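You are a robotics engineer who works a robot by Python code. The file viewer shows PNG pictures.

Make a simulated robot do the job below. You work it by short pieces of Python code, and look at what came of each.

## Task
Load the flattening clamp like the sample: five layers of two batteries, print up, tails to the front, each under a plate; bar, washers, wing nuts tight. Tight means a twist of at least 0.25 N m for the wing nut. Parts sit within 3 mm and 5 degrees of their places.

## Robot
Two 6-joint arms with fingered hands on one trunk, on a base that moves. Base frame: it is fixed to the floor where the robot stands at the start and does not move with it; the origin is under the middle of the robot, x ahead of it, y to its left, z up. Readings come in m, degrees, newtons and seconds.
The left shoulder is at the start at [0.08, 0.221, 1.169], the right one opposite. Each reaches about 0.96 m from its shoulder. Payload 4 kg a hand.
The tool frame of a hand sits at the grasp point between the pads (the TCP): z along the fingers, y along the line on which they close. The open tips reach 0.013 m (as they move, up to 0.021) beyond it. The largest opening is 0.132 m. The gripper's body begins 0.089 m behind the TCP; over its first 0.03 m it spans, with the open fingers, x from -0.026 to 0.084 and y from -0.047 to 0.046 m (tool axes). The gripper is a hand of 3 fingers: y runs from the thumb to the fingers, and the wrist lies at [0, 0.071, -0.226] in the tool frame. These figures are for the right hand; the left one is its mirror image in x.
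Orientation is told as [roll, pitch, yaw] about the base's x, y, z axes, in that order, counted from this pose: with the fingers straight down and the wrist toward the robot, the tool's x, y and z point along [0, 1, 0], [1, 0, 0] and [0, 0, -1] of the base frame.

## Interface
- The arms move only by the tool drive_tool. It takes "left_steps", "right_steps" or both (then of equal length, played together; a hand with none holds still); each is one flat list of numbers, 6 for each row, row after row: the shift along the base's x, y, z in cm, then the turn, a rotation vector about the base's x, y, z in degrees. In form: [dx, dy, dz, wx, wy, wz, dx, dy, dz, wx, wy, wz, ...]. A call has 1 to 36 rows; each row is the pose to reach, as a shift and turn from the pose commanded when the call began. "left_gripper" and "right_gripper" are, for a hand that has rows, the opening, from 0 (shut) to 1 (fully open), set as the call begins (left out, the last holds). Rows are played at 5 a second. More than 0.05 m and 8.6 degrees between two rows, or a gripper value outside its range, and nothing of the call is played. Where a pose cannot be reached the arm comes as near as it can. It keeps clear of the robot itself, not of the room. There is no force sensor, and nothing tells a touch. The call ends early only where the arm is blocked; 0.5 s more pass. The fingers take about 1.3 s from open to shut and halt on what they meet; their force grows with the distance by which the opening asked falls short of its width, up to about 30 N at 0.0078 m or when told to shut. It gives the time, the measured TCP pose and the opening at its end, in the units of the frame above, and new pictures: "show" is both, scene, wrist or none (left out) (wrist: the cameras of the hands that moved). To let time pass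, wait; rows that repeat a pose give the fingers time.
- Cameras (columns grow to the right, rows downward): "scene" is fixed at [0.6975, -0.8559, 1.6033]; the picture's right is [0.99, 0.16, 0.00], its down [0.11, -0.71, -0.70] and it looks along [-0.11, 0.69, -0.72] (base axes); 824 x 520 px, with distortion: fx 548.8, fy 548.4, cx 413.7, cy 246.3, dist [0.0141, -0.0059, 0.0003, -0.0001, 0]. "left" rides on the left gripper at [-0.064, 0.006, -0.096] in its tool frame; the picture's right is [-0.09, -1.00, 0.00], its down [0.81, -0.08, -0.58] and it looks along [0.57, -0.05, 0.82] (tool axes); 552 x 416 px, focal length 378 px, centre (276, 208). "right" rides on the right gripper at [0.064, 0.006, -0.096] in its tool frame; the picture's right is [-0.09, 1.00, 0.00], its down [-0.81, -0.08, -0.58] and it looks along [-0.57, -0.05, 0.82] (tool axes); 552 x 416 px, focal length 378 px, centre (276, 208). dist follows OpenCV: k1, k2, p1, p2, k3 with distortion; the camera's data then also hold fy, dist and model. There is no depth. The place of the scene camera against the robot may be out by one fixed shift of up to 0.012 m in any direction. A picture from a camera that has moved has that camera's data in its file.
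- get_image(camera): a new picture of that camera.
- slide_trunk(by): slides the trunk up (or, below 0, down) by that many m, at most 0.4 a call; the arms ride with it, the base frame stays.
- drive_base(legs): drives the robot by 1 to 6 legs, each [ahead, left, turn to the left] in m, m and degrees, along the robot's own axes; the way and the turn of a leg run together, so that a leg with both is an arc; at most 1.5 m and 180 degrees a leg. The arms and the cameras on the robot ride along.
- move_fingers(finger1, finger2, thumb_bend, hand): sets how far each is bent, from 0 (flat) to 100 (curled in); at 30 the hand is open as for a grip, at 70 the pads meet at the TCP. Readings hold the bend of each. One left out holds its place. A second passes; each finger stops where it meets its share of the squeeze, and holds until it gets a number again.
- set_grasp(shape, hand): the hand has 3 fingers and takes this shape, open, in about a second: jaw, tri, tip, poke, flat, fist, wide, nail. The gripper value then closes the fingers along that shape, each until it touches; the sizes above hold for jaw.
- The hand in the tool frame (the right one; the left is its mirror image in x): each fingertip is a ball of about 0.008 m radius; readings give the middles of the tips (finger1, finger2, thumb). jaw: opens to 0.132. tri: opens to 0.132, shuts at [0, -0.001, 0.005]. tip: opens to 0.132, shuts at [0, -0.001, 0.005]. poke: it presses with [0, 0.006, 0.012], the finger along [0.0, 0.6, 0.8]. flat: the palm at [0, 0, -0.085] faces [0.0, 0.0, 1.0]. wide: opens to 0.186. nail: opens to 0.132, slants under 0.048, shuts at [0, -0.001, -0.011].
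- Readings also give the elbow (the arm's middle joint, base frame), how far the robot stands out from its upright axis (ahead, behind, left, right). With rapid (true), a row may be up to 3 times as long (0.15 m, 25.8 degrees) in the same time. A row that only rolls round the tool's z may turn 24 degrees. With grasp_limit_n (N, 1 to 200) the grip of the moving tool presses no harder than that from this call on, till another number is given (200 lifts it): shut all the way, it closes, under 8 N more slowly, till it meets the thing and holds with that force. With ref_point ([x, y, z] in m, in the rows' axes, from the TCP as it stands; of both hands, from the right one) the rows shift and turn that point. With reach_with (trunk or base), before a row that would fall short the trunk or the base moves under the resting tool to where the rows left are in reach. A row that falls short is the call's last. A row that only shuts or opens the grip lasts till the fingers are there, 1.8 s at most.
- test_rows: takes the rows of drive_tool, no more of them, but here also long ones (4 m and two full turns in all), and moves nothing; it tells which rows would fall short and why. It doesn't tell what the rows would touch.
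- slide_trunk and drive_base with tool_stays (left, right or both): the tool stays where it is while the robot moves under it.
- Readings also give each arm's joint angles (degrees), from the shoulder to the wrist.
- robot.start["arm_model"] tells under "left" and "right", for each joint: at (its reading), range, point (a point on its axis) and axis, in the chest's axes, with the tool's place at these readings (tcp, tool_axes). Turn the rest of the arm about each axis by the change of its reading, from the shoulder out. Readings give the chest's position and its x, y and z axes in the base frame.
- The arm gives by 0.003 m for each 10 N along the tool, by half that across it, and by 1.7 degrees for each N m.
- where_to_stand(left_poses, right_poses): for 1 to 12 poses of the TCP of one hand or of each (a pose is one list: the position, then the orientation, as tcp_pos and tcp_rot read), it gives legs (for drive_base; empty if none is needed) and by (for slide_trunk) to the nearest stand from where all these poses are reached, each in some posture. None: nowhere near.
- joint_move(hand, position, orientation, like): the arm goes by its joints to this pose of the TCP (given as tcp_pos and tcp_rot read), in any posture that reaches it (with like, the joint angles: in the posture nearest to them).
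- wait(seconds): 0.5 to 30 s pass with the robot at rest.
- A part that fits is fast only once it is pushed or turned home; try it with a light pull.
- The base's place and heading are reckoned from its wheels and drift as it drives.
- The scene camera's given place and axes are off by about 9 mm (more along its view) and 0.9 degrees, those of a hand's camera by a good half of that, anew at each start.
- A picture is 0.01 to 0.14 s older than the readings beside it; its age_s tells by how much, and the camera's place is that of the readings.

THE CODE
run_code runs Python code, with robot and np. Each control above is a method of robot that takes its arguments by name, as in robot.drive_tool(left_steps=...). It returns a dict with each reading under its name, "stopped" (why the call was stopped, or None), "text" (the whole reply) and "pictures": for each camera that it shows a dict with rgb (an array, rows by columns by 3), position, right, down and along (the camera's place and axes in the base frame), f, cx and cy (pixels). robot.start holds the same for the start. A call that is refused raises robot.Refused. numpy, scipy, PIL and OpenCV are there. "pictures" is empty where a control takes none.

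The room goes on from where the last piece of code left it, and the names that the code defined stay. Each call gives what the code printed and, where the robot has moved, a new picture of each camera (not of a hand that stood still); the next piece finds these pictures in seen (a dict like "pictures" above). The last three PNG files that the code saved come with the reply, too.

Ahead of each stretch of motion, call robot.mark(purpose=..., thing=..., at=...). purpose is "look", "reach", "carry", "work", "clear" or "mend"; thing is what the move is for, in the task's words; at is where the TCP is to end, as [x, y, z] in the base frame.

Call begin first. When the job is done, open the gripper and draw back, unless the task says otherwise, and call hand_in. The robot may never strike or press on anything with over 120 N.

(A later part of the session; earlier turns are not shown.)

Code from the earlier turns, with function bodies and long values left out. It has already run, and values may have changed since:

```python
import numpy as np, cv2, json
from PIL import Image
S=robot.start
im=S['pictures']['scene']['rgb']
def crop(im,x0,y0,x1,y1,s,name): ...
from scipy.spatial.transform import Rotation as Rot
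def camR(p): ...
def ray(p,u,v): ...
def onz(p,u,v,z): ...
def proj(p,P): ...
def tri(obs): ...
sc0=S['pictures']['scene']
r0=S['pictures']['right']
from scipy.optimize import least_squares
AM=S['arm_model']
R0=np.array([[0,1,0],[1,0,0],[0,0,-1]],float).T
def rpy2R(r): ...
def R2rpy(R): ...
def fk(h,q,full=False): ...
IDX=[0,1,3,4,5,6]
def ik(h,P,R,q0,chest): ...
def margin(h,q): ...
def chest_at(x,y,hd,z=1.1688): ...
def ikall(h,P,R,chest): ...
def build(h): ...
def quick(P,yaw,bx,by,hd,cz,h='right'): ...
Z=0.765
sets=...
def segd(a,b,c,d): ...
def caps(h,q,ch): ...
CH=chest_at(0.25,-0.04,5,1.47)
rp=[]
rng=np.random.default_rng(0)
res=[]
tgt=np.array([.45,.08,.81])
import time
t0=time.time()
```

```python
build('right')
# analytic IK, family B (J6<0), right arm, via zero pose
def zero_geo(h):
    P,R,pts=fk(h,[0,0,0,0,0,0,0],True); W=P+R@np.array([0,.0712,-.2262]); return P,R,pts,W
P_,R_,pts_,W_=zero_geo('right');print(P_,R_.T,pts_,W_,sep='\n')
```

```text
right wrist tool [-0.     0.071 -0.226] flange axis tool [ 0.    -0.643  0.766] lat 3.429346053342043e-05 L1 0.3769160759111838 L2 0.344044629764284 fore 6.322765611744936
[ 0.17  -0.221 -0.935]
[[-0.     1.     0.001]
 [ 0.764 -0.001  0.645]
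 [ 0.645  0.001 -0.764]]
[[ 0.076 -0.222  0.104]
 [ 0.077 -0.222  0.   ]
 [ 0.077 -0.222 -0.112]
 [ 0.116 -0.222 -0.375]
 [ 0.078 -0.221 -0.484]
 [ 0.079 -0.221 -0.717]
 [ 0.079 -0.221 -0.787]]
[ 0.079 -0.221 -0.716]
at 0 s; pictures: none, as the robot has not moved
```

```python
def ana(P,R,sh,h='right'):
    """vectorless analytic IK, returns az,j2,j4,j5,j6,j7 (family B) or None"""
    W=np.array(P)+R@np.array([0,.0712,-.2262]); fa=R@np.array([0,-.643,.766])
    d=W-sh; r=np.hypot(d[0],d[1]); D=np.linalg.norm(d); L1,L2=.3769,.344
    if D>L1+L2-.003: return None
    el=np.arccos((D*D-L1*L1-L2*L2)/(2*L1*L2))
    b=np.arctan2(d[2],r); a=b+np.arccos((D*D+L2*L2-L1*L1)/(2*D*L2))+np.radians(6.3)
    u=np.array([d[0]/r,d[1]/r,0]); f=u*np.cos(a)+np.array([0,0,np.sin(a)])
    j6=np.degrees(np.arccos(f@fa)); n=np.cross(f,fa); n/=np.linalg.norm(n)
    lat=np.array([-u[1],u[0],0]); xt=R[:,0]
    j5=np.degrees(np.arctan2(np.cross(lat,n)@f,lat@n)); j7=np.degrees(np.arctan2(np.cross(n,xt)@fa,n@xt))
    return np.array([np.degrees(np.arctan2(u[1],u[0])),np.degrees(el)+12.3,j5,j6,j7])
sh=CH[0]+CH[1]@[.0767,-.222,0]
for P,yw in [([.45,.115,.78],274),([.45,.07,.9],364),([.7,-.43,.9],278),([.7,-.43,.8],98)]: print(ana(P,rpy2R([0,0,yw]),sh))
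def marg(ps,sh,side):
    m=99
    for P,yw in ps:
        a=ana(P,rpy2R([0,0,yw]),sh)
        if a is None: return -99
        j7=(a[4]*side)%360
        m=min(m,115-a[3],147-a[1],(a[1]-22)*1.0,172-j7 if j7<270 else 99)
    return m
def plan(by,py0,py1):
    return [([0.45,y,Z+z],by+1) for y in(0.03,0.115) for z in (0.02,0.11)]+[([x,y,Z+z],by) for x in (0.64,0.77) for y in(-0.3,0.06) for z in(0.01,0.05)],[([0.45,0.07,Z+z],py1) for z in (0.02,0.11)]+[([0.7,-0.43,Z+z],py0) for z in(0.01,0.06)]
for nm,(pl,side) in dict(pos=(plan(273,278,364),1),neg=(plan(183,98,184),-1)).items():
    print(nm)
    for sx in (0.2,0.26,0.32,0.38):
        row=[]
        for sy in (-0.46,-0.4,-0.34,-0.28,-0.22,-0.16):
            ms=[(min(marg(pl[0],np.array([sx,sy,cz]),side),marg(pl[1],np.array([sx,sy,cz]),side)),cz) for cz in np.arange(1.3,1.59,0.02)]
            m=max(ms); row.append('%4d@%.2f'%m)
        print(sx,' '.join(row))
```

```text
[ 69.901  89.892  21.334  46.182 145.956]
[ 61.986 102.95   38.652 119.215  72.099]
[-34.045  90.969  34.994 123.643  61.54 ]
[ -16.962   87.517  -38.257   70.277 -106.388]
pos
0.2  -99@1.58  -99@1.58  -99@1.58  -24@1.32  -25@1.36  -29@1.36
0.26  -99@1.58  -14@1.30  -13@1.36  -10@1.42  -12@1.44  -16@1.44
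0.32   -5@1.32   -3@1.38   -1@1.44    0@1.48    0@1.50   -6@1.48
0.38    3@1.38    5@1.44    6@1.48    8@1.52    9@1.54    4@1.52
neg
0.2  -99@1.58  -99@1.58   -6@1.32  -14@1.30  -23@1.30  -32@1.30
0.26  -99@1.58    1@1.32   -5@1.40  -15@1.30  -26@1.30  -35@1.30
0.32    2@1.32    4@1.40   -4@1.46  -16@1.30  -29@1.30  -40@1.30
0.38    5@1.36    9@1.44   -2@1.50  -18@1.30  -35@1.30  -47@1.30
at 0 s; pictures: none, as the robot has not moved
```

```python
pl=plan(273,278,364)
hw=[([0.96,-0.3,Z+.01],186),([1.0,-0.37,Z+.01],200),([0.99,-0.22,Z+.01],205),([0.92,-0.335,Z+.01],205)]
for sx in (0.38,0.41,0.44,0.47):
    row=[]
    for sy in (-0.34,-0.3,-0.26,-0.22,-0.18):
        ms=[(min(marg(pl[0],np.array([sx,sy,cz]),1),marg(pl[1],np.array([sx,sy,cz]),1)),cz) for cz in np.arange(1.3,1.585,0.01)]
        mh=[(marg(hw,np.array([sx,sy,cz]),1),cz) for cz in np.arange(1.3,1.585,0.01)]
        row.append('%3d@%.2f'%max(ms)+'/%3d@%.2f'%max(mh))
    print(sx,' | '.join(row))
for hd in (30,35,40,45):
    Rz=Rot.from_euler('z',hd,degrees=True).as_matrix()[:2,:2]
    b=np.array([0.41,-0.24])-Rz@[.0767,-.222]
    print(hd,b,'col corner',b+Rz@[0.01,-0.135],'base corner',b+Rz@[0.26,-0.2],'lsh',b+Rz@[.077,.22],'lhand',b+Rz@[.535,.688])
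```

```text
0.38   7@1.49/ -4@1.45 |   7@1.52/  2@1.44 |   9@1.53/  8@1.42 |  11@1.55/ 13@1.40 |   8@1.54/ 17@1.37
0.41   6@1.52/ -4@1.48 |   7@1.54/  4@1.48 |   9@1.55/ 10@1.46 |  12@1.57/ 15@1.43 |  10@1.55/ 19@1.40
0.44   0@1.54/ -4@1.52 |   1@1.56/  5@1.51 |   2@1.58/ 12@1.49 |   3@1.58/ 17@1.46 |   4@1.58/ 22@1.43
0.47  -6@1.56/ -4@1.54 |  -6@1.58/  6@1.53 |  -7@1.58/ 14@1.51 |  -9@1.46/ 20@1.49 | -11@1.45/ 25@1.46
30 [ 0.233 -0.086] col corner [ 0.309 -0.198] base corner [ 0.558 -0.129] lsh [0.189 0.143] lhand [0.352 0.777]
35 [ 0.22  -0.102] col corner [ 0.305 -0.207] base corner [ 0.548 -0.117] lsh [0.157 0.122] lhand [0.263 0.768]
40 [ 0.209 -0.119] col corner [ 0.303 -0.216] base corner [ 0.536 -0.105] lsh [0.126 0.099] lhand [0.176 0.752]
45 [ 0.199 -0.137] col corner [ 0.301 -0.226] base corner [ 0.524 -0.095] lsh [0.098 0.073] lhand [0.091 0.728]
at 0 s; pictures: none, as the robot has not moved
```

```python
LOG=[]
def st(r,keys=('t','right_tcp_pos','right_tcp_rot','right_grip_width','right_joint angles','chest position','stopped')):
    global last
    last=r; LOG.append({k:v for k,v in r.items() if k!='pictures'})
    print(' | '.join(str(r.get(k)) for k in keys))
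robot.mark(purpose='reach',thing='batteries',at=[0.54,-0.07,1.6])
r=robot.slide_trunk(by=0.36);st(r)
r=robot.drive_base(legs=[[0.153,-0.164,40]]);st(r);print(r['text'])
```

```text
5.0 | [0.2759, -0.1942, 1.5944] | [-0.2, 0.1, 0.1] | 0.1318 | [-5.2, 79.1, 0.0, 126.2, -3.7, 114.7, 2.5] | [0.0034, 0.0016, 1.5286] | None
7.8 | [0.5301, -0.079, 1.5954] | [-0.1, 0.4, 38.9] | 0.1318 | [-5.2, 79.2, 0.0, 126.1, -3.6, 114.7, 2.5] | [0.1948, -0.0968, 1.5299] | None
t: 7.8
left_tcp_pos: [0.1772, 0.7734, 1.2548]
left_tcp_rot: [48.1, -35.8, 22.5]
left_grip_width: 0.1318
left_shape: jaw
left_bend: [30.0, 30.0, 30.0]
left_fingertips: [[-0.0121, 0.074, 0.0045], [0.0123, 0.0742, 0.005], [0.0, -0.0746, 0.0046]]
left_joint angles: [40.0, 28.4, 0.0, 104.2, -31.3, -105.9, -41.8]
left_elbow: [0.1548, 0.3261, 1.2199]
right_tcp_pos: [0.5301, -0.079, 1.5954]
right_tcp_rot: [-0.1, 0.4, 38.9]
right_grip_width: 0.1318
right_shape: jaw
right_bend: [30.0, 30.0, 30.0]
right_fingertips: [[0.0125, 0.0743, 0.0057], [-0.0115, 0.0742, 0.0047], [0.0004, -0.0756, 0.0044]]
right_joint angles: [-5.2, 79.2, 0.0, 126.1, -3.6, 114.7, 2.5]
right_elbow: [0.6628, 0.0374, 1.4946]
trunk travel left (down, up): [-0.782, 0.058]
robot x, y, heading: [0.1879, -0.0996, 38.8]
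stands out: [0.613, 0.29, 0.722, 0.298]
chest position: [0.1948, -0.0968, 1.5299]
chest axes: [[0.7784, 0.6277, -0.0034], [-0.6277, 0.7784, -0.0007], [0.0022, 0.0027, 1.0]]
at 8 s; pictures: scene, right, left
```

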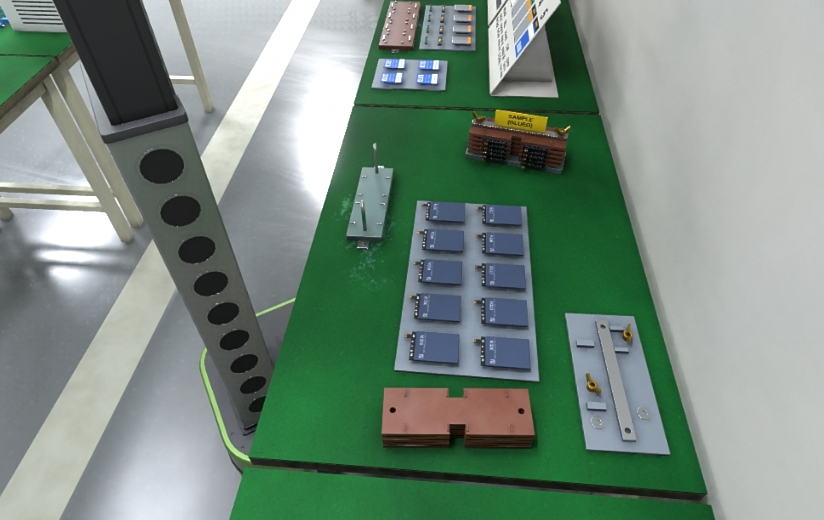

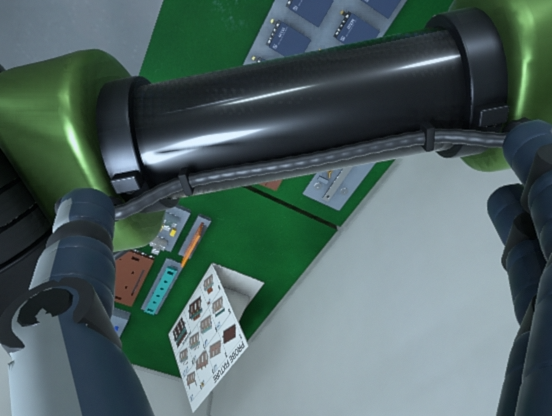

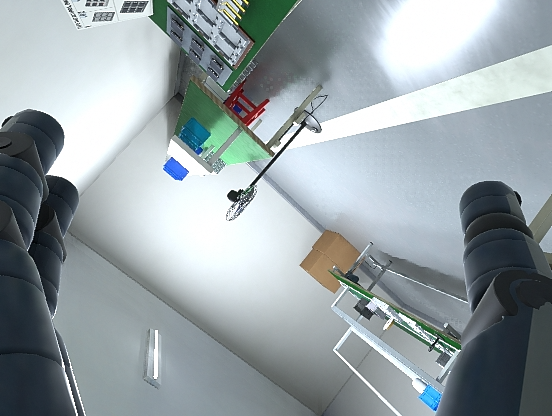

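```python
sc1=seen['scene']
def chest(r=None):
    r=r or last; return (np.array(r['chest position']),np.array(r['chest axes']).T)
def shoulder(r=None):
    c=chest(r); return c[0]+c[1]@[.0767,-.222,0]
print(shoulder())
for P,yw in [([.55,.16,1.02],335),([.53,.16,1.0],330),([.6,.1,.96],285),([.8,.2,.97],270),([.76,.06,.78],273)]:
    print(P,yw,ana(P,rpy2R([0,0,yw]),shoulder()))
qa,e=ik('right',[.55,.16,1.0],rpy2R([0,0,330]),[-30,20,0,80,40,-90,100],chest());print(qa,e)
q0=np.array(last['right_joint angles'])
for s in np.linspace(0,1,11):
    P,R=fk('right',q0+(qa-q0)*s);c=chest();print(round(s,1),c[0]+c[1]@P,(c[1]@R)[:,2])
crop(sc1['rgb'],335,130,415,260,8,'a.png')
```

```text
[ 0.394 -0.221  1.53 ]
[0.55, 0.16, 1.02] 335 [ 57.869 104.025  42.779 110.063  98.332]
[0.53, 0.16, 1.0] 330 [ 60.233 104.393  41.361 103.358 101.8  ]
[0.6, 0.1, 0.96] 285 [ 48.371 108.51   33.145  79.116 123.662]
[0.8, 0.2, 0.97] 270 [ 40.774  70.007  31.394  69.171 126.146]
[0.76, 0.06, 0.78] 273 [29.628 53.597 44.115 55.651 94.529]
[ -18.969    5.075    0.     102.326   41.542 -104.577   99.784] 7.220326872702599e-06
0.0 [ 0.528 -0.083  1.597] [-0.001 -0.002 -1.   ]
0.1 [ 0.504 -0.142  1.636] [-0.266 -0.48  -0.836]
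0.2 [ 0.524 -0.164  1.715] [-0.348 -0.848 -0.399]
0.3 [ 0.59  -0.128  1.795] [-0.202 -0.967  0.153]
0.4 [ 0.684 -0.032  1.83 ] [ 0.127 -0.786  0.605]
0.5 [0.775 0.103 1.789] [ 0.508 -0.367  0.779]
0.6 [0.83  0.238 1.664] [0.788 0.127 0.603]
0.7 [0.826 0.329 1.479] [0.851 0.504 0.147]
0.8 [0.762 0.347 1.276] [ 0.677  0.615 -0.405]
0.9 [0.659 0.284 1.105] [ 0.344  0.42  -0.84 ]
1.0 [0.55 0.16 1.  ] [-0. -0. -1.]
at 8 s; pictures: a.png
```

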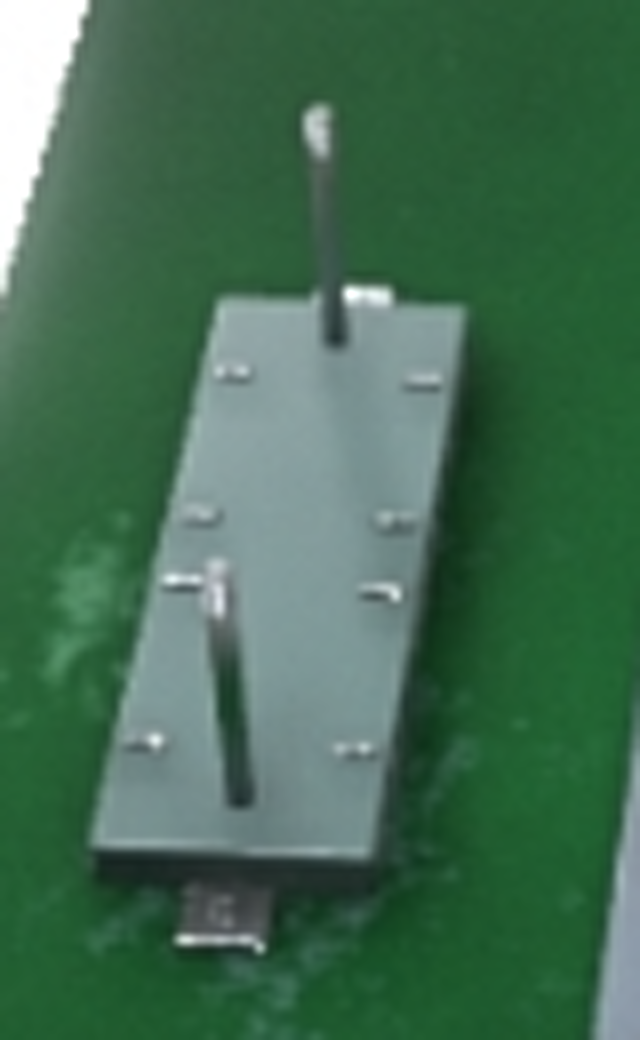

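```python
robot.mark(purpose='reach',thing='first battery, passing over the clamp',at=[0.55,0.16,1.0])
try:
    r=robot.joint_move(hand='right',position=[.55,.16,1.0],orientation=[0,0,-30],like=[float(x) for x in np.round(qa,1)]);st(r)
except robot.Refused as e: print('refused',e)
```

```text
14.9 | [0.5505, 0.1619, 1.0] | [-0.2, -0.1, -29.9] | 0.1318 | [-18.9, 5.2, 0.0, 102.5, 41.7, -104.8, 100.0] | [0.1928, -0.0973, 1.5296] | None
at 15 s; pictures: scene, right
```

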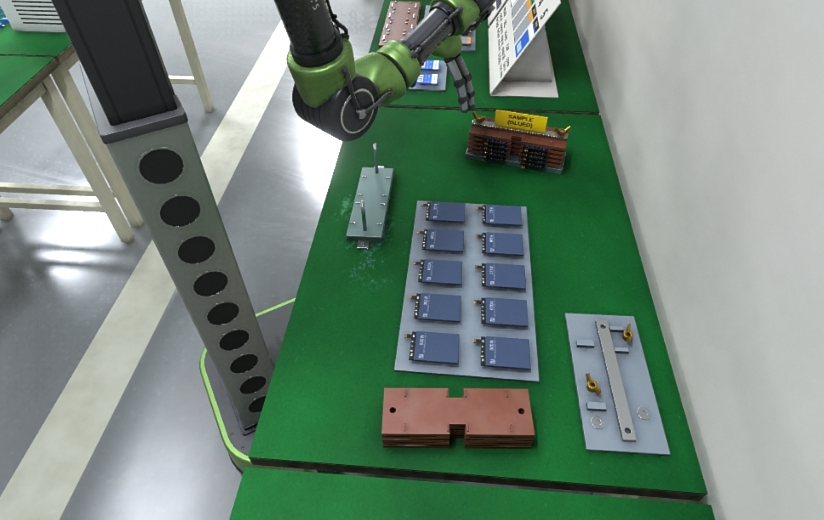

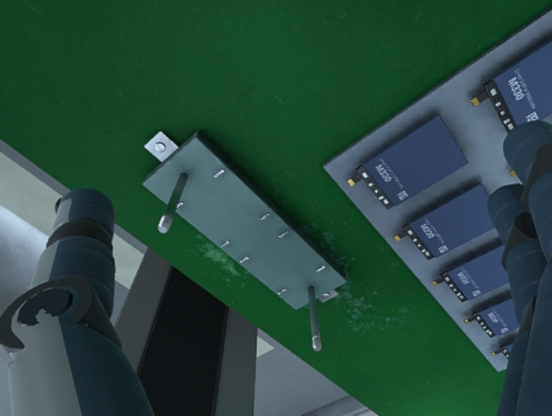

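```python
V={}
def keep(name,p=None):
    p=p or robot.get_image(camera='right')
    rd=p if 'right_tcp_pos' in p else last
    pic=dict(p['pictures']['right']) if 'pictures' in p else dict(p)
    pic['tcp']=np.array(rd['right_tcp_pos']);pic['rot']=np.array(rd['right_tcp_rot']);pic['rd']={k:v for k,v in rd.items() if k not in('pictures','text')}
    V[name]=pic; return pic
g=robot.get_image(camera='right');print(g.keys())
A=keep('A',g)
print({k:v for k,v in A.items() if k not in('rgb','rd')})
R=rpy2R(A['rot']);print(R.T@(A['position']-A['tcp']),camR(A)@R)
def gridcrop(im,x0,y0,x1,y1,s,name,pts=None,step=10,gain=1.0,polys=None):
    c=cv2.resize(np.ascontiguousarray(im[y0:y1,x0:x1]),None,fx=s,fy=s,interpolation=cv2.INTER_CUBIC)
    if gain!=1: c=(255*(c/255.)**(1/gain)).astype(np.uint8)
    c=np.ascontiguousarray(c)
    f=lambda u,v:((u-x0+.5)*s-.5,(v-y0+.5)*s-.5)
    for x in range(-(-x0//step)*step,x1,step):
        X=int(f(x,0)[0]);cv2.line(c,(X,0),(X,6),(255,255,0),1);cv2.putText(c,str(x),(X-10,18),0,.35,(255,255,0),1)
    for y in range(-(-y0//step)*step,y1,step):
        Y=int(f(0,y)[1]);cv2.line(c,(0,Y),(6,Y),(255,255,0),1);cv2.putText(c,str(y),(8,Y+4),0,.35,(255,255,0),1)
    if pts is not None:
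        for u,v in pts:
            X,Y=f(u,v);cv2.drawMarker(c,(int(round(X)),int(round(Y))),(255,0,0),cv2.MARKER_CROSS,9,1)
    for pl_ in (polys or []):
        q=np.array([f(u,v) for u,v in pl_]);cv2.polylines(c,[np.round(q*16).astype(np.int32)],True,(255,0,255),1,cv2.LINE_AA,4)
    if name: Image.fromarray(c).save(name)
    return c
gridcrop(A['rgb'],135,120,355,360,4,'a.png',gain=1.3)
gridcrop(A['rgb'],315,30,552,280,4,'b.png',gain=1.3)
print(tri([(sc1,361.9,201),(A,317,348)]),tri([(sc1,374.4,143.5),(A,162.5,229)]),tri([(sc1,417,200.5),(A,323,167)]),tri([(sc1,346.3,235.5),(A,296,309)]))
```

```text
dict_keys(['stopped', 'text', 'taken', 'pictures'])
{'position': array([0.587, 0.213, 1.097]), 'right': array([ 0.815, -0.579,  0.001]), 'down': array([-0.473, -0.665,  0.578]), 'along': array([-0.334, -0.471, -0.816]), 'f': 378.1, 'cx': 276.0, 'cy': 208.0, 'age_s': 0.034, 'tcp': array([0.55 , 0.162, 1.   ]), 'rot': array([ -0.2,  -0.1, -29.9])}
[ 0.062  0.006 -0.097] [[-0.096  0.995  0.001]
 [-0.815 -0.077 -0.575]
 [-0.572 -0.056  0.818]]
(array([ 0.455, -0.053,  0.887]), [array([-5.1, -3. ]), array([10.4, -8.3])]) (array([0.445, 0.129, 0.897]), [array([-3.4, -2.8]), array([12.5, -8.6])]) (array([0.543, 0.058, 0.803]), [array([-7.2, -1.9]), array([ 15.9, -11.1])]) (array([ 0.421, -0.077,  0.809]), [array([-5.4, -3.1]), array([ 9.1, -7. ])])
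at 15 s; pictures: a.png, b.png
```

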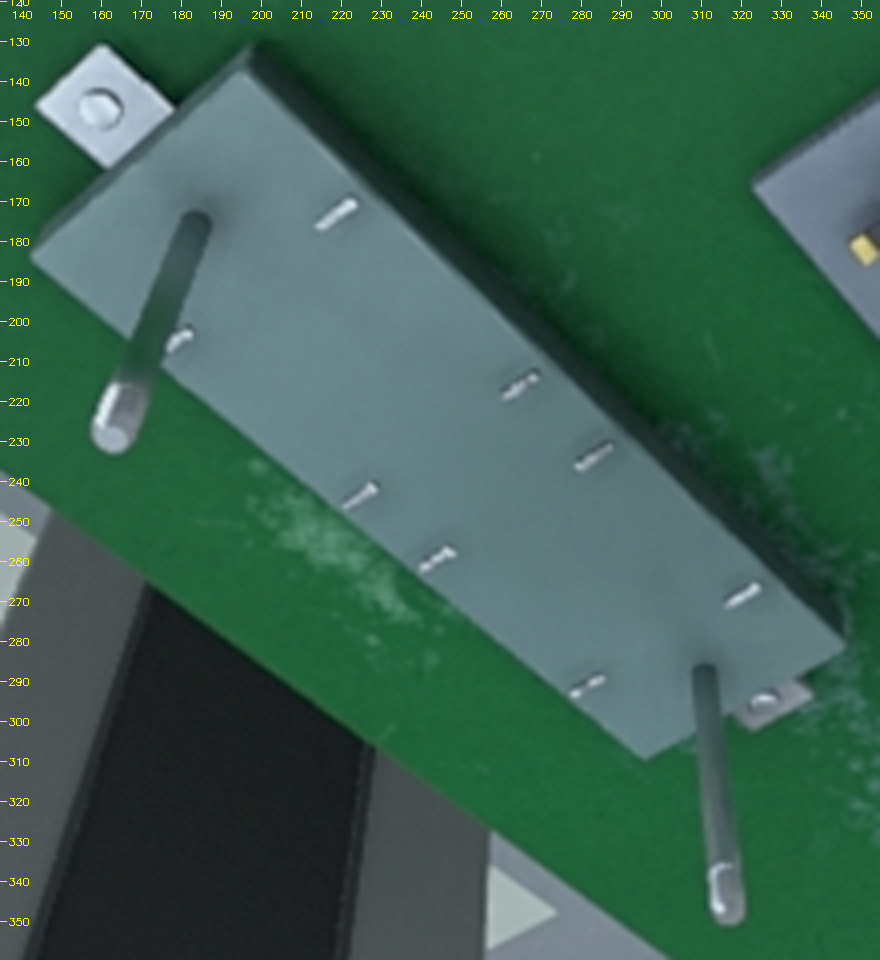

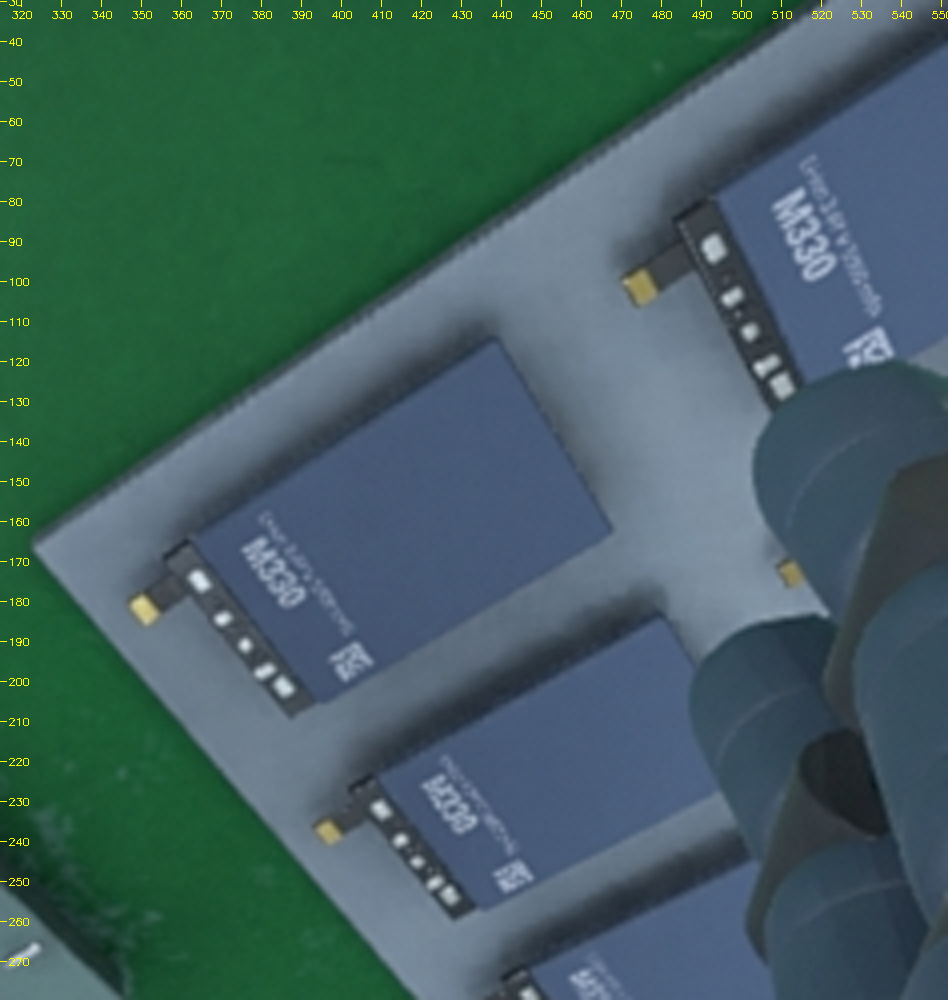

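```python
from scipy.interpolate import PchipInterpolator
CMD=dict(P=np.array([.55,.16,1.0]),R=rpy2R([0,0,-30]),yaw=330.)
def mkrows(wps,vmax=0.04,wmax=7.5,ease=True,nmin=1):
    """wps: list of (pos,yaw[,tiltvec deg]) ; smooth path from commanded pose"""
    K=[np.r_[CMD['P'],CMD['yaw'],CMD.get('tilt',[0,0])]]+[np.r_[w[0],w[1],(w[2] if len(w)>2 else [0,0])] for w in wps]
    K=np.array(K,float)
    seg=np.maximum(np.linalg.norm(np.diff(K[:,:3],axis=0),axis=1)/vmax,np.linalg.norm(np.diff(K[:,3:],axis=0),axis=1)/wmax)+1e-6
    s=np.r_[0,np.cumsum(seg)]; f=PchipInterpolator(s,K) if len(K)>2 else (lambda t:K[0]+np.outer(np.atleast_1d(t)/s[-1],K[1]-K[0]))
    ss=np.linspace(0,s[-1],400);Kd=f(ss)
    c=np.r_[0,np.cumsum(np.maximum(np.linalg.norm(np.diff(Kd[:,:3],axis=0),axis=1)/vmax,np.linalg.norm(np.diff(Kd[:,3:],axis=0),axis=1)/wmax)+1e-9)]
    L=c[-1]
    n=max(nmin,int(np.ceil(L+(1.6 if ease and L>1.0 else 0))))
    w=np.ones(n)
    if ease and n>=3:
        w[0]=.5;w[-1]=.3
        if n>=5: w[-2]=.7
    t=np.cumsum(w)/w.sum()*L
    return f(np.interp(t,c,ss))
def poseR(k): return Rot.from_rotvec(np.radians([k[4],k[5],0])).as_matrix()@rpy2R([0,0,k[3]])
def play(Ks,grip=None,limit=None,test=False,show='none',**kw):
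    rows=[]
    for k in Ks:
        rows+=list((k[:3]-CMD['P'])*100)+list(np.degrees(Rot.from_matrix(poseR(k)@CMD['R'].T).as_rotvec()))
    rows=[float(x) for x in rows]
    if test:
        t=robot.test_rows(right_steps=rows);print(t['text']);return t
    a=dict(right_steps=rows,**kw)
    if show!='none': a['show']=show
    if grip is not None: a['right_gripper']=float(grip)
    if limit is not None: a['grasp_limit_n']=limit
    r=robot.drive_tool(**a)
    k=Ks[-1];CMD.update(P=np.array(k[:3]),R=poseR(k),yaw=k[3],tilt=list(k[4:6]))
    global last
    last=r;LOG.append({k_:v for k_,v in r.items() if k_!='pictures'})
    e=np.array(r['right_tcp_pos'])-CMD['P'];er=np.degrees(Rot.from_matrix(rpy2R(r['right_tcp_rot'])@CMD['R'].T).as_rotvec())
    print('t',r['t'],'P',r['right_tcp_pos'],'err mm',np.round(e*1000,1),'deg',np.round(er,2),'w',r['right_grip_width'],'J',[round(x) for x in r['right_joint angles']],'cz',r['chest position'][2],r['stopped'] or '')
    if r['stopped']: print(r['text'][:600]); raise RuntimeError('stopped')
    return r
def go(*wps,grip=None,limit=None,test=False,show='none',vmax=0.04,wmax=7.5,nmin=1,ease=True,**kw):
    return play(mkrows(wps,vmax,wmax,ease,nmin),grip,limit,test,show,**kw)
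robot.mark(purpose='reach',thing='first battery, passing over the clamp',at=[0.57,0.05,0.97])
go(([.57,.05,.97],274),test=True)
r=go(([.57,.05,.97],274))
B=keep('B')
gridcrop(B['rgb'],90,110,470,330,3,'a.png',gain=1.3);
```

```text
every row is in reach
right fingertips at the last pose, as now bent (base frame): [[0.587, -0.023, 0.965], [0.563, -0.025, 0.965], [0.565, 0.125, 0.966]]
t 18.0 P [0.5718, 0.0514, 0.97] err mm [1.8 1.4 0. ] deg [-0.2  -0.01  0.3 ] w 0.1318 J [-9, -16, 0, 119, 29, -75, 133] cz 1.528
at 18 s; pictures: scene, right, a.png
```

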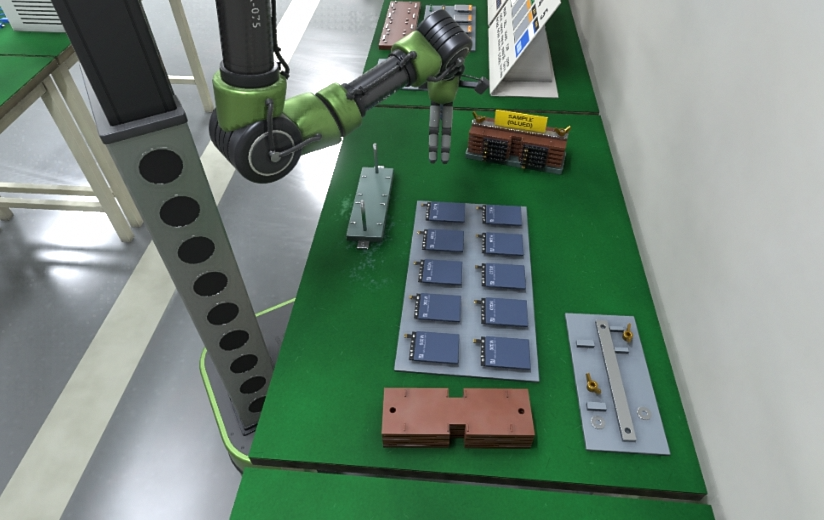

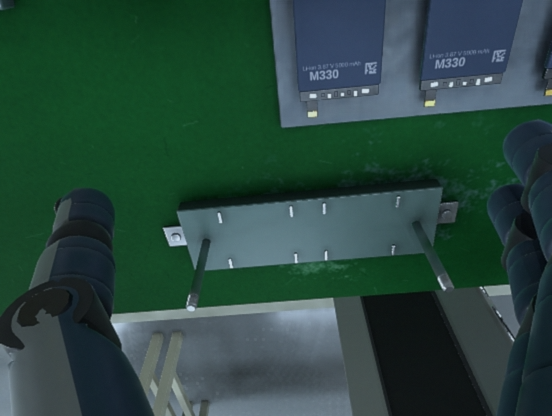

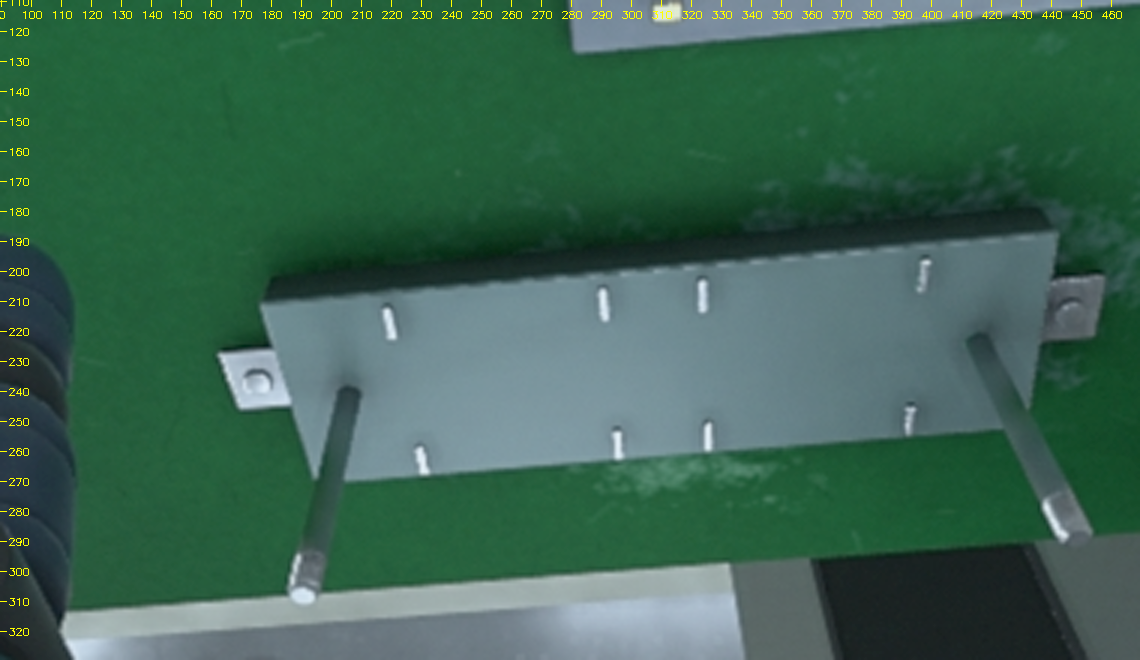

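```python
robot.mark(purpose='look',thing='sample',at=[0.81,0.13,0.96])
r=go(([.81,.13,.96],265))
C=keep('C')
gridcrop(C['rgb'],40,0,300,330,3,'a.png',gain=1.5);
```

```text
t 20.2 P [0.8093, 0.1277, 0.9591] err mm [-0.7 -2.3 -0.9] deg [-0.09  0.11 -0.3 ] w 0.1318 J [5, 18, 0, 79, 32, -72, 126] cz 1.5301
at 20 s; pictures: scene, right, a.png
```

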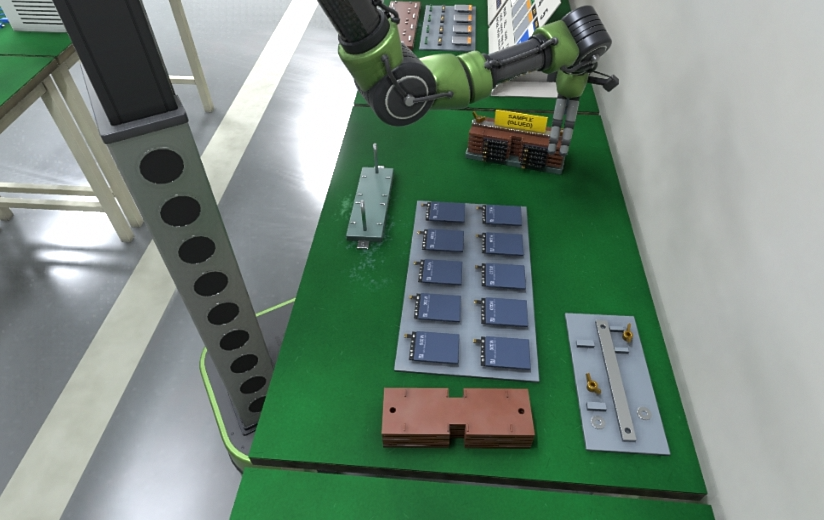

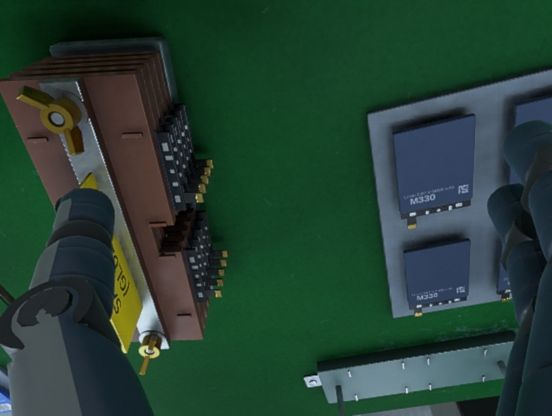

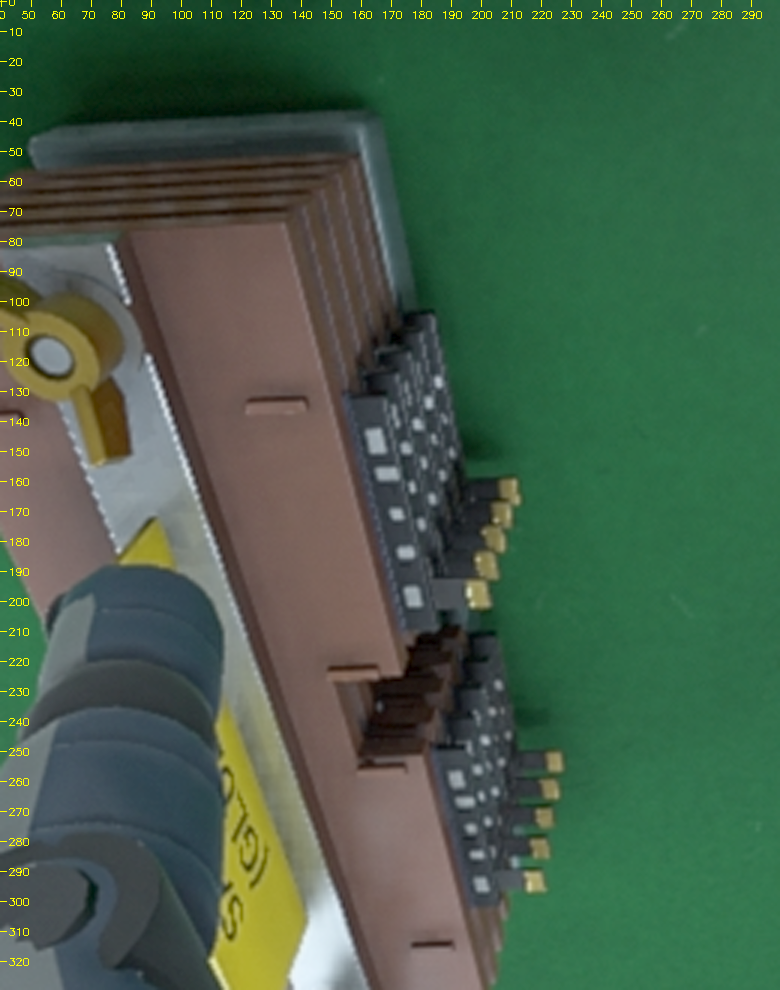

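```python
gridcrop(C['rgb'],290,60,552,416,3,'a.png',gain=1.4);
gridcrop(B['rgb'],260,0,552,140,4,'b.png',gain=1.2);
gridcrop(sc1['rgb'],395,190,545,300,7,'c.png',gain=1.0);
```

```text
at 20 s; pictures: a.png, b.png, c.png
```

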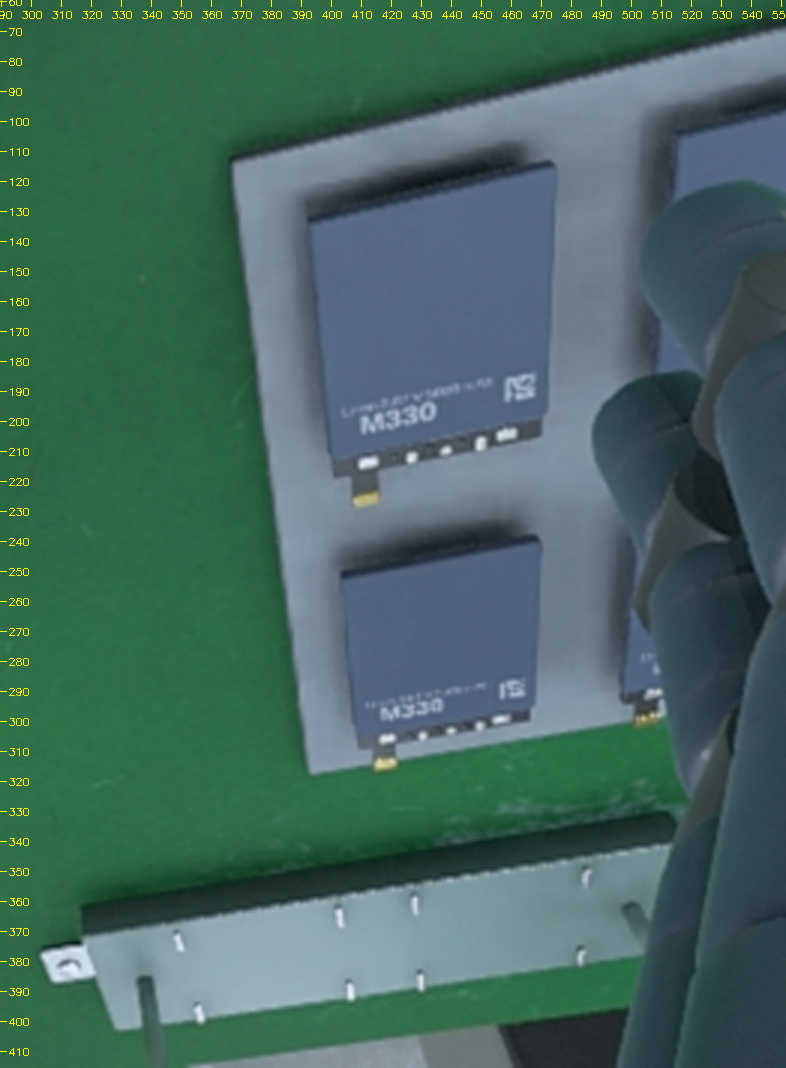

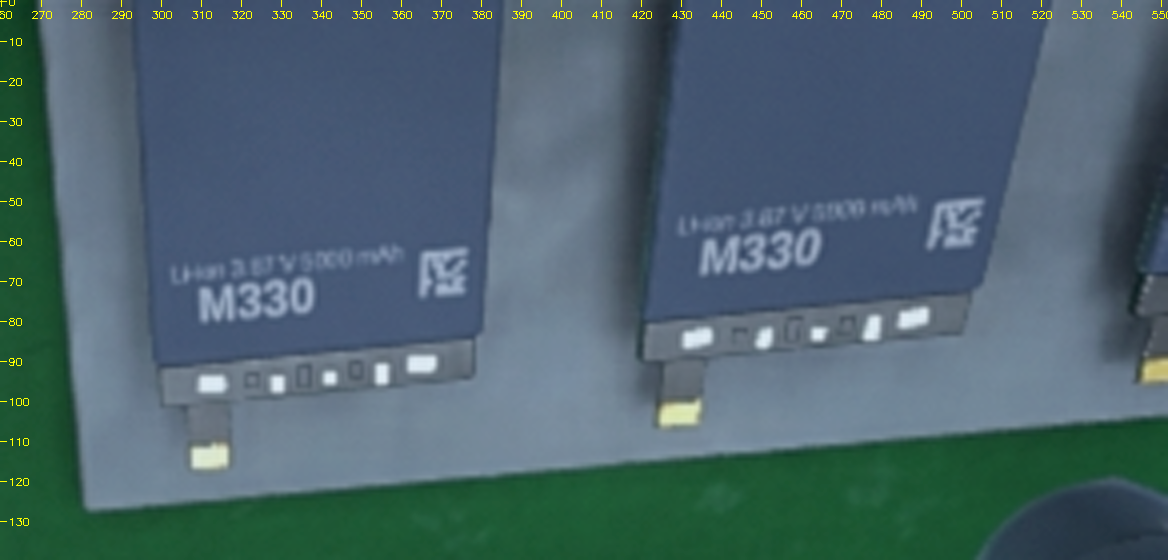

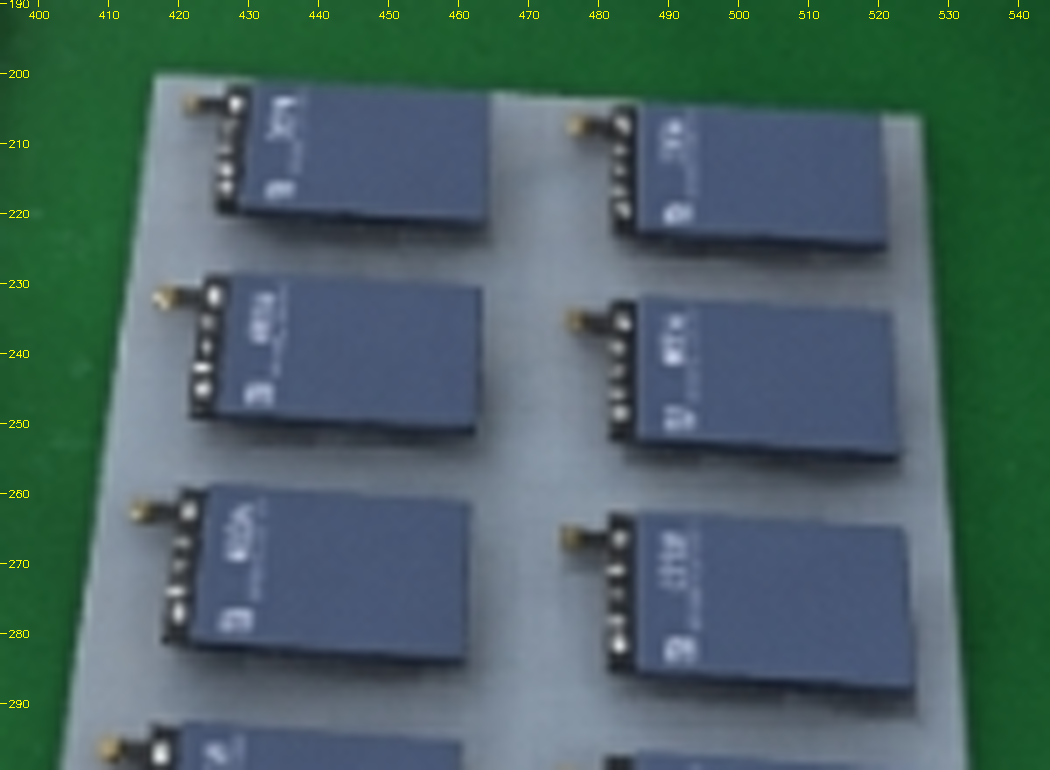

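```python
np.set_printoptions(precision=4,suppress=True,linewidth=170)
for n,p in V.items():
    R=rpy2R(p['rot']);print(n,R.T@(p['position']-p['tcp']),(camR(p)@R).ravel())
V['S']=dict(sc1)
OBS={
'cFL':dict(A=(142.3,183.7),B=(194.5,270.5),C=(327.6,402.8),S=(362.1,166.8)),
'cBL':dict(A=(194.5,137.3),B=(176.3,210.7),C=(316.3,371.3),S=(393.1,168.1)),
'cBR':dict(A=(346,281),B=(442,186.5),S=(382.0,236.9)),
'cFR':dict(A=(296,309.4),S=(346,235.5)),
'sL':dict(A=(162.9,229),B=(190.5,307.7),S=(374.4,143.9)),
'sR':dict(A=(316.7,348.2),B=(448,287.3),S=(361.9,200.7)),
'r1':dict(A=(218.7,173.2),B=(219.2,216.7),C=(349.2,373)),
'r2':dict(A=(264.7,216),B=(290.5,210.5),C=(402.5,364.7)),
'r3':dict(A=(283,233.7),B=(323.5,207.7),C=(427.7,360.6)),
'r4':dict(A=(320.3,268.5),B=(397.5,200.7),C=(484.8,351.7)),
'r6':dict(A=(224.7,243.3),B=(295.3,257),C=(406.2,389.6)),
'r7':dict(A=(244,259.5),B=(325.5,254.7),C=(429.5,386.3)),
'r8':dict(A=(281.3,291.5),B=(393,249),C=(483,378.4)),
'boltL':dict(A=(159.7,147),B=(175.3,237),C=(312.3,381.8)),
'tFL':dict(A=(322.5,166.5),B=(280.6,127.4),C=(392.5,317.7),S=(416.5,200)),
'tBL':dict(C=(366.7,112.8),S=(526,206.2)),
'b9FL':dict(A=(361.5,164.3),B=(298,90.5),C=(408.2,305.2),S=(430.2,201)),
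'b9FR':dict(A=(396,205.3),B=(380.2,82.7),C=(467.6,294.8),S=(428.5,219)),
'b9BL':dict(A=(438,114),C=(403,251.6),S=(464.7,202.5)),
'b9BR':dict(A=(467.8,162.2),C=(470,240),S=(464.2,221.1)),
'b9g':dict(A=(350.5,182),B=(311.9,113.8),C=(417.8,314.2),S=(421.5,204.2)),
'b9c1':dict(A=(364.3,174.5),B=(312.6,95.5),C=(418.5,305.8)),
'b9c5':dict(A=(385.5,201.2),B=(365,90.6),C=(456.3,299.3)),
'b10FL':dict(A=(491.8,79.3),C=(399.5,212.3),S=(485.3,204)),
'b10g':dict(A=(474.5,101.2),C=(411.3,225.7),S=(476.6,207.3)),
'b10c1':dict(A=(493,91.5),C=(412,213.7)),
'b10BR':dict(C=(474.5,114.8),S=(521.2,224)),
'b10BL':dict(C=(392.5,133),S=(520.3,205.8)),
'b7g':dict(A=(396.6,237.5),B=(429.5,103),C=(505,299.2),S=(417.6,232)),
'b7c1':dict(A=(409.7,231.8),B=(433.8,84),C=(507.3,290.7)),
'b7FR':dict(A=(437,256.5),B=(505,71.5),S=(424.6,248.6)),
}
def corr(p,x,pv=None):
    q=dict(p);Rc=camR(p).T; C=np.array(p['position'],float)+Rc@x[:3]; Rn=Rc@Rot.from_rotvec(x[3:6]).as_matrix()
    if pv is not None: C=C+pv[:3];Rn=Rot.from_rotvec(pv[3:]).as_matrix()@Rn
    q.update(position=C,right=Rn[:,0],down=Rn[:,1],along=Rn[:,2]);return q
def BA(OBS,groups=(),verbose=True):
    names=list(OBS);vs=sorted({v for o in OBS.values() for v in o if v!='S'})
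    X0=np.array([tri([(V[v],*uv) for v,uv in OBS[n].items()])[0] for n in names])
    def un(x): return x[:6],x[6:12],x[12:12+6*len(vs)].reshape(-1,6),x[12+6*len(vs):].reshape(-1,3)
    def res(x):
        h,s,pv,X=un(x);cams={v:corr(V[v],h,pv[i]) for i,v in enumerate(vs)};cams['S']=corr(V['S'],s)
        o=[h[:3]/.004,h[3:]/.007,s[:3]/.02,s[3:]/.03,(pv[:,:3]/.0004).ravel(),(pv[:,3:]/.0015).ravel()]
        for v,c in cams.items():
            ii=[i for i,n in enumerate(names) if v in OBS[n]]
            if ii: o.append((proj(c,X[ii])-np.array([OBS[names[i]][v] for i in ii])).ravel()/0.4)
        for g in groups:
            z=X[[names.index(n) for n in g],2];o.append((z-z.mean())/.0002)
        return np.concatenate(o)
    x0=np.r_[np.zeros(12+6*len(vs)),X0.ravel()]
    so=least_squares(res,x0,x_scale=1e-3,loss='soft_l1',f_scale=2)
    h,s,pv,X=un(so.x);cov=np.linalg.inv(so.jac.T@so.jac);sd=np.sqrt(np.diag(cov))
    print('rms',np.sqrt(np.mean(so.fun**2)),'hand',h[:3]*1000,np.degrees(h[3:]),'sd',sd[:3]*1000,np.degrees(sd[3:6]));print('scene',s[:3]*1000,np.degrees(s[3:]))
    print(np.c_[pv[:,:3]*1000,np.degrees(pv[:,3:])].round(2))
    if verbose:
        for i,n in enumerate(names): print(n,X[i],(un(sd)[3][i]*1000).round(1))
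    return h,s,dict(zip(vs,pv)),dict(zip(names,X))
GR=[['cFL','cBL','cBR','cFR'],['sL','sR'],['r1','r2','r3','r4','r6','r7','r8'],['b9FL','b9FR','b9BL','b9BR','b10FL','b10BR','b10BL','b7FR'],['tFL','tBL']]
HC,SC,PV,PX=BA(OBS,GR)
```

```text
A [ 0.0624  0.006  -0.0968] [-0.0956  0.9954  0.0015 -0.8145 -0.0774 -0.5748 -0.572  -0.0561  0.8183]
B [ 0.0618  0.0064 -0.0974] [-0.0953  0.9955  0.0002 -0.8137 -0.0779 -0.5762 -0.5735 -0.055   0.8174]
C [ 0.0633  0.0052 -0.0964] [-0.0915  0.9958  0.001  -0.8166 -0.0744 -0.5725 -0.5699 -0.0532  0.8199]
rms 0.6720555837390491 hand [-9.2045 -5.8117 -3.8989] [ 0.3543  0.2879 -0.1834] sd [1.1636 2.9774 3.9621] [0.1238 0.1545 0.1673]
scene [-14.3254  17.7066 -11.594 ] [ 0.0463 -1.1376 -0.0623]
[[-0.07  0.01  0.07  0.01 -0.   -0.08]
 [ 0.09  0.12 -0.25 -0.01 -0.06  0.04]
 [-0.02 -0.12  0.17  0.01  0.05  0.05]]
cFL [0.371  0.1442 0.7865] [1.3 1.1 5. ]
cBL [0.4449 0.1509 0.7863] [1.1 1.  5. ]
cBR [ 0.4667 -0.0844  0.7864] [1. 1. 5.]
cFR [ 0.3922 -0.0915  0.7864] [1.2 1.3 5. ]
sL [0.4102 0.1279 0.8685] [1.1 1.  4.9]
sR [ 0.4281 -0.0682  0.8684] [1.  1.  4.9]
r1 [0.4396 0.1117 0.789 ] [1. 1. 5.]
r2 [0.4454 0.0471 0.789 ] [1.  0.9 5. ]
r3 [0.4478 0.0176 0.7889] [1.  0.9 5. ]
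r4 [ 0.4539 -0.0474  0.7889] [1. 1. 5.]
r6 [0.3894 0.0421 0.789 ] [1.1 1.  5. ]
r7 [0.3919 0.0125 0.789 ] [1.1 1.  5. ]
r8 [ 0.3973 -0.0526  0.7889] [1.1 1.1 5. ]
boltL [0.407  0.16   0.7764] [1.3 1.1 5.1]
tFL [0.5196 0.0554 0.7768] [0.9 0.8 5. ]
tBL [0.765  0.0739 0.7767] [1.1 1.  5. ]
b9FL [0.5531 0.0427 0.7892] [0.9 0.8 5. ]
b9FR [ 0.5584 -0.017   0.7894] [0.8 0.8 5. ]
b9BL [0.6285 0.0486 0.7892] [0.9 0.8 5. ]
b9BR [ 0.6332 -0.0111  0.7894] [0.9 0.8 5. ]
b9g [0.5349 0.0315 0.7878] [0.8 0.8 5. ]
b9c1 [0.5496 0.0317 0.7889] [0.8 0.8 5. ]
b9c5 [ 0.5526 -0.0067  0.789 ] [0.8 0.8 5. ]
b10FL [0.6746 0.0518 0.7892] [0.9 0.9 5. ]
b10g [0.6573 0.041  0.7875] [0.9 0.8 5. ]
b10c1 [0.672  0.0413 0.7894] [0.9 0.8 5. ]
b10BR [ 0.7548 -0.0014  0.7893] [1. 1. 5.]
b10BL [0.751  0.0577 0.7893] [1. 1. 5.]
b7g [ 0.5416 -0.0573  0.7871] [0.9 0.9 5. ]
b7c1 [ 0.5564 -0.0565  0.7889] [0.9 0.9 5. ]
b7FR [ 0.565  -0.1055  0.7893] [0.9 0.9 5. ]
at 20 s; pictures: none, as the robot has not moved
```

```python
NOMR=np.mean([camR(V[n])@rpy2R(V[n]['rot']) for n in 'ABC'],axis=0)
u_,_,vt=np.linalg.svd(NOMR);NOMR=u_@vt
NOMP=np.array([0.064,0.006,-0.096])
def toolcam(h): return corr(dict(position=NOMP,right=NOMR[0],down=NOMR[1],along=NOMR[2],f=378.1,cx=276.,cy=208.),h)
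def sphere(c,X,r):
    d=np.array(X)-c['position'];D=np.linalg.norm(d);d/=D;a=np.cross(d,[0,0,1.]);a/=np.linalg.norm(a);b=np.cross(d,a)
    t=np.linspace(0,2*np.pi,40)[:,None];return proj(c,np.array(X)+r*D/np.sqrt(D*D-r*r)*(a*np.cos(t)+b*np.sin(t)))
print(last['right_fingertips'],toolcam(HC)['position'])
tips=[[0.012,0.074,0.005],[-0.012,0.074,0.005],[0,-0.075,0.004]]
pol=[sphere(toolcam(HC),t,.008) for t in tips];pn=[proj(toolcam(np.zeros(6)),t)[0] for t in tips]
a=gridcrop(B['rgb'],0,160,160,360,4,None,gain=1.6,polys=pol,pts=pn);b=gridcrop(B['rgb'],452,100,552,300,4,None,gain=1.6,polys=pol,pts=pn)
Image.fromarray(np.hstack([a,b])).save('a.png')
```

```text
[[0.0125, 0.0743, 0.0057], [-0.0115, 0.0742, 0.0047], [0.0004, -0.0756, 0.0044]] [ 0.0718 -0.0025 -0.0959]
at 20 s; pictures: a.png
```

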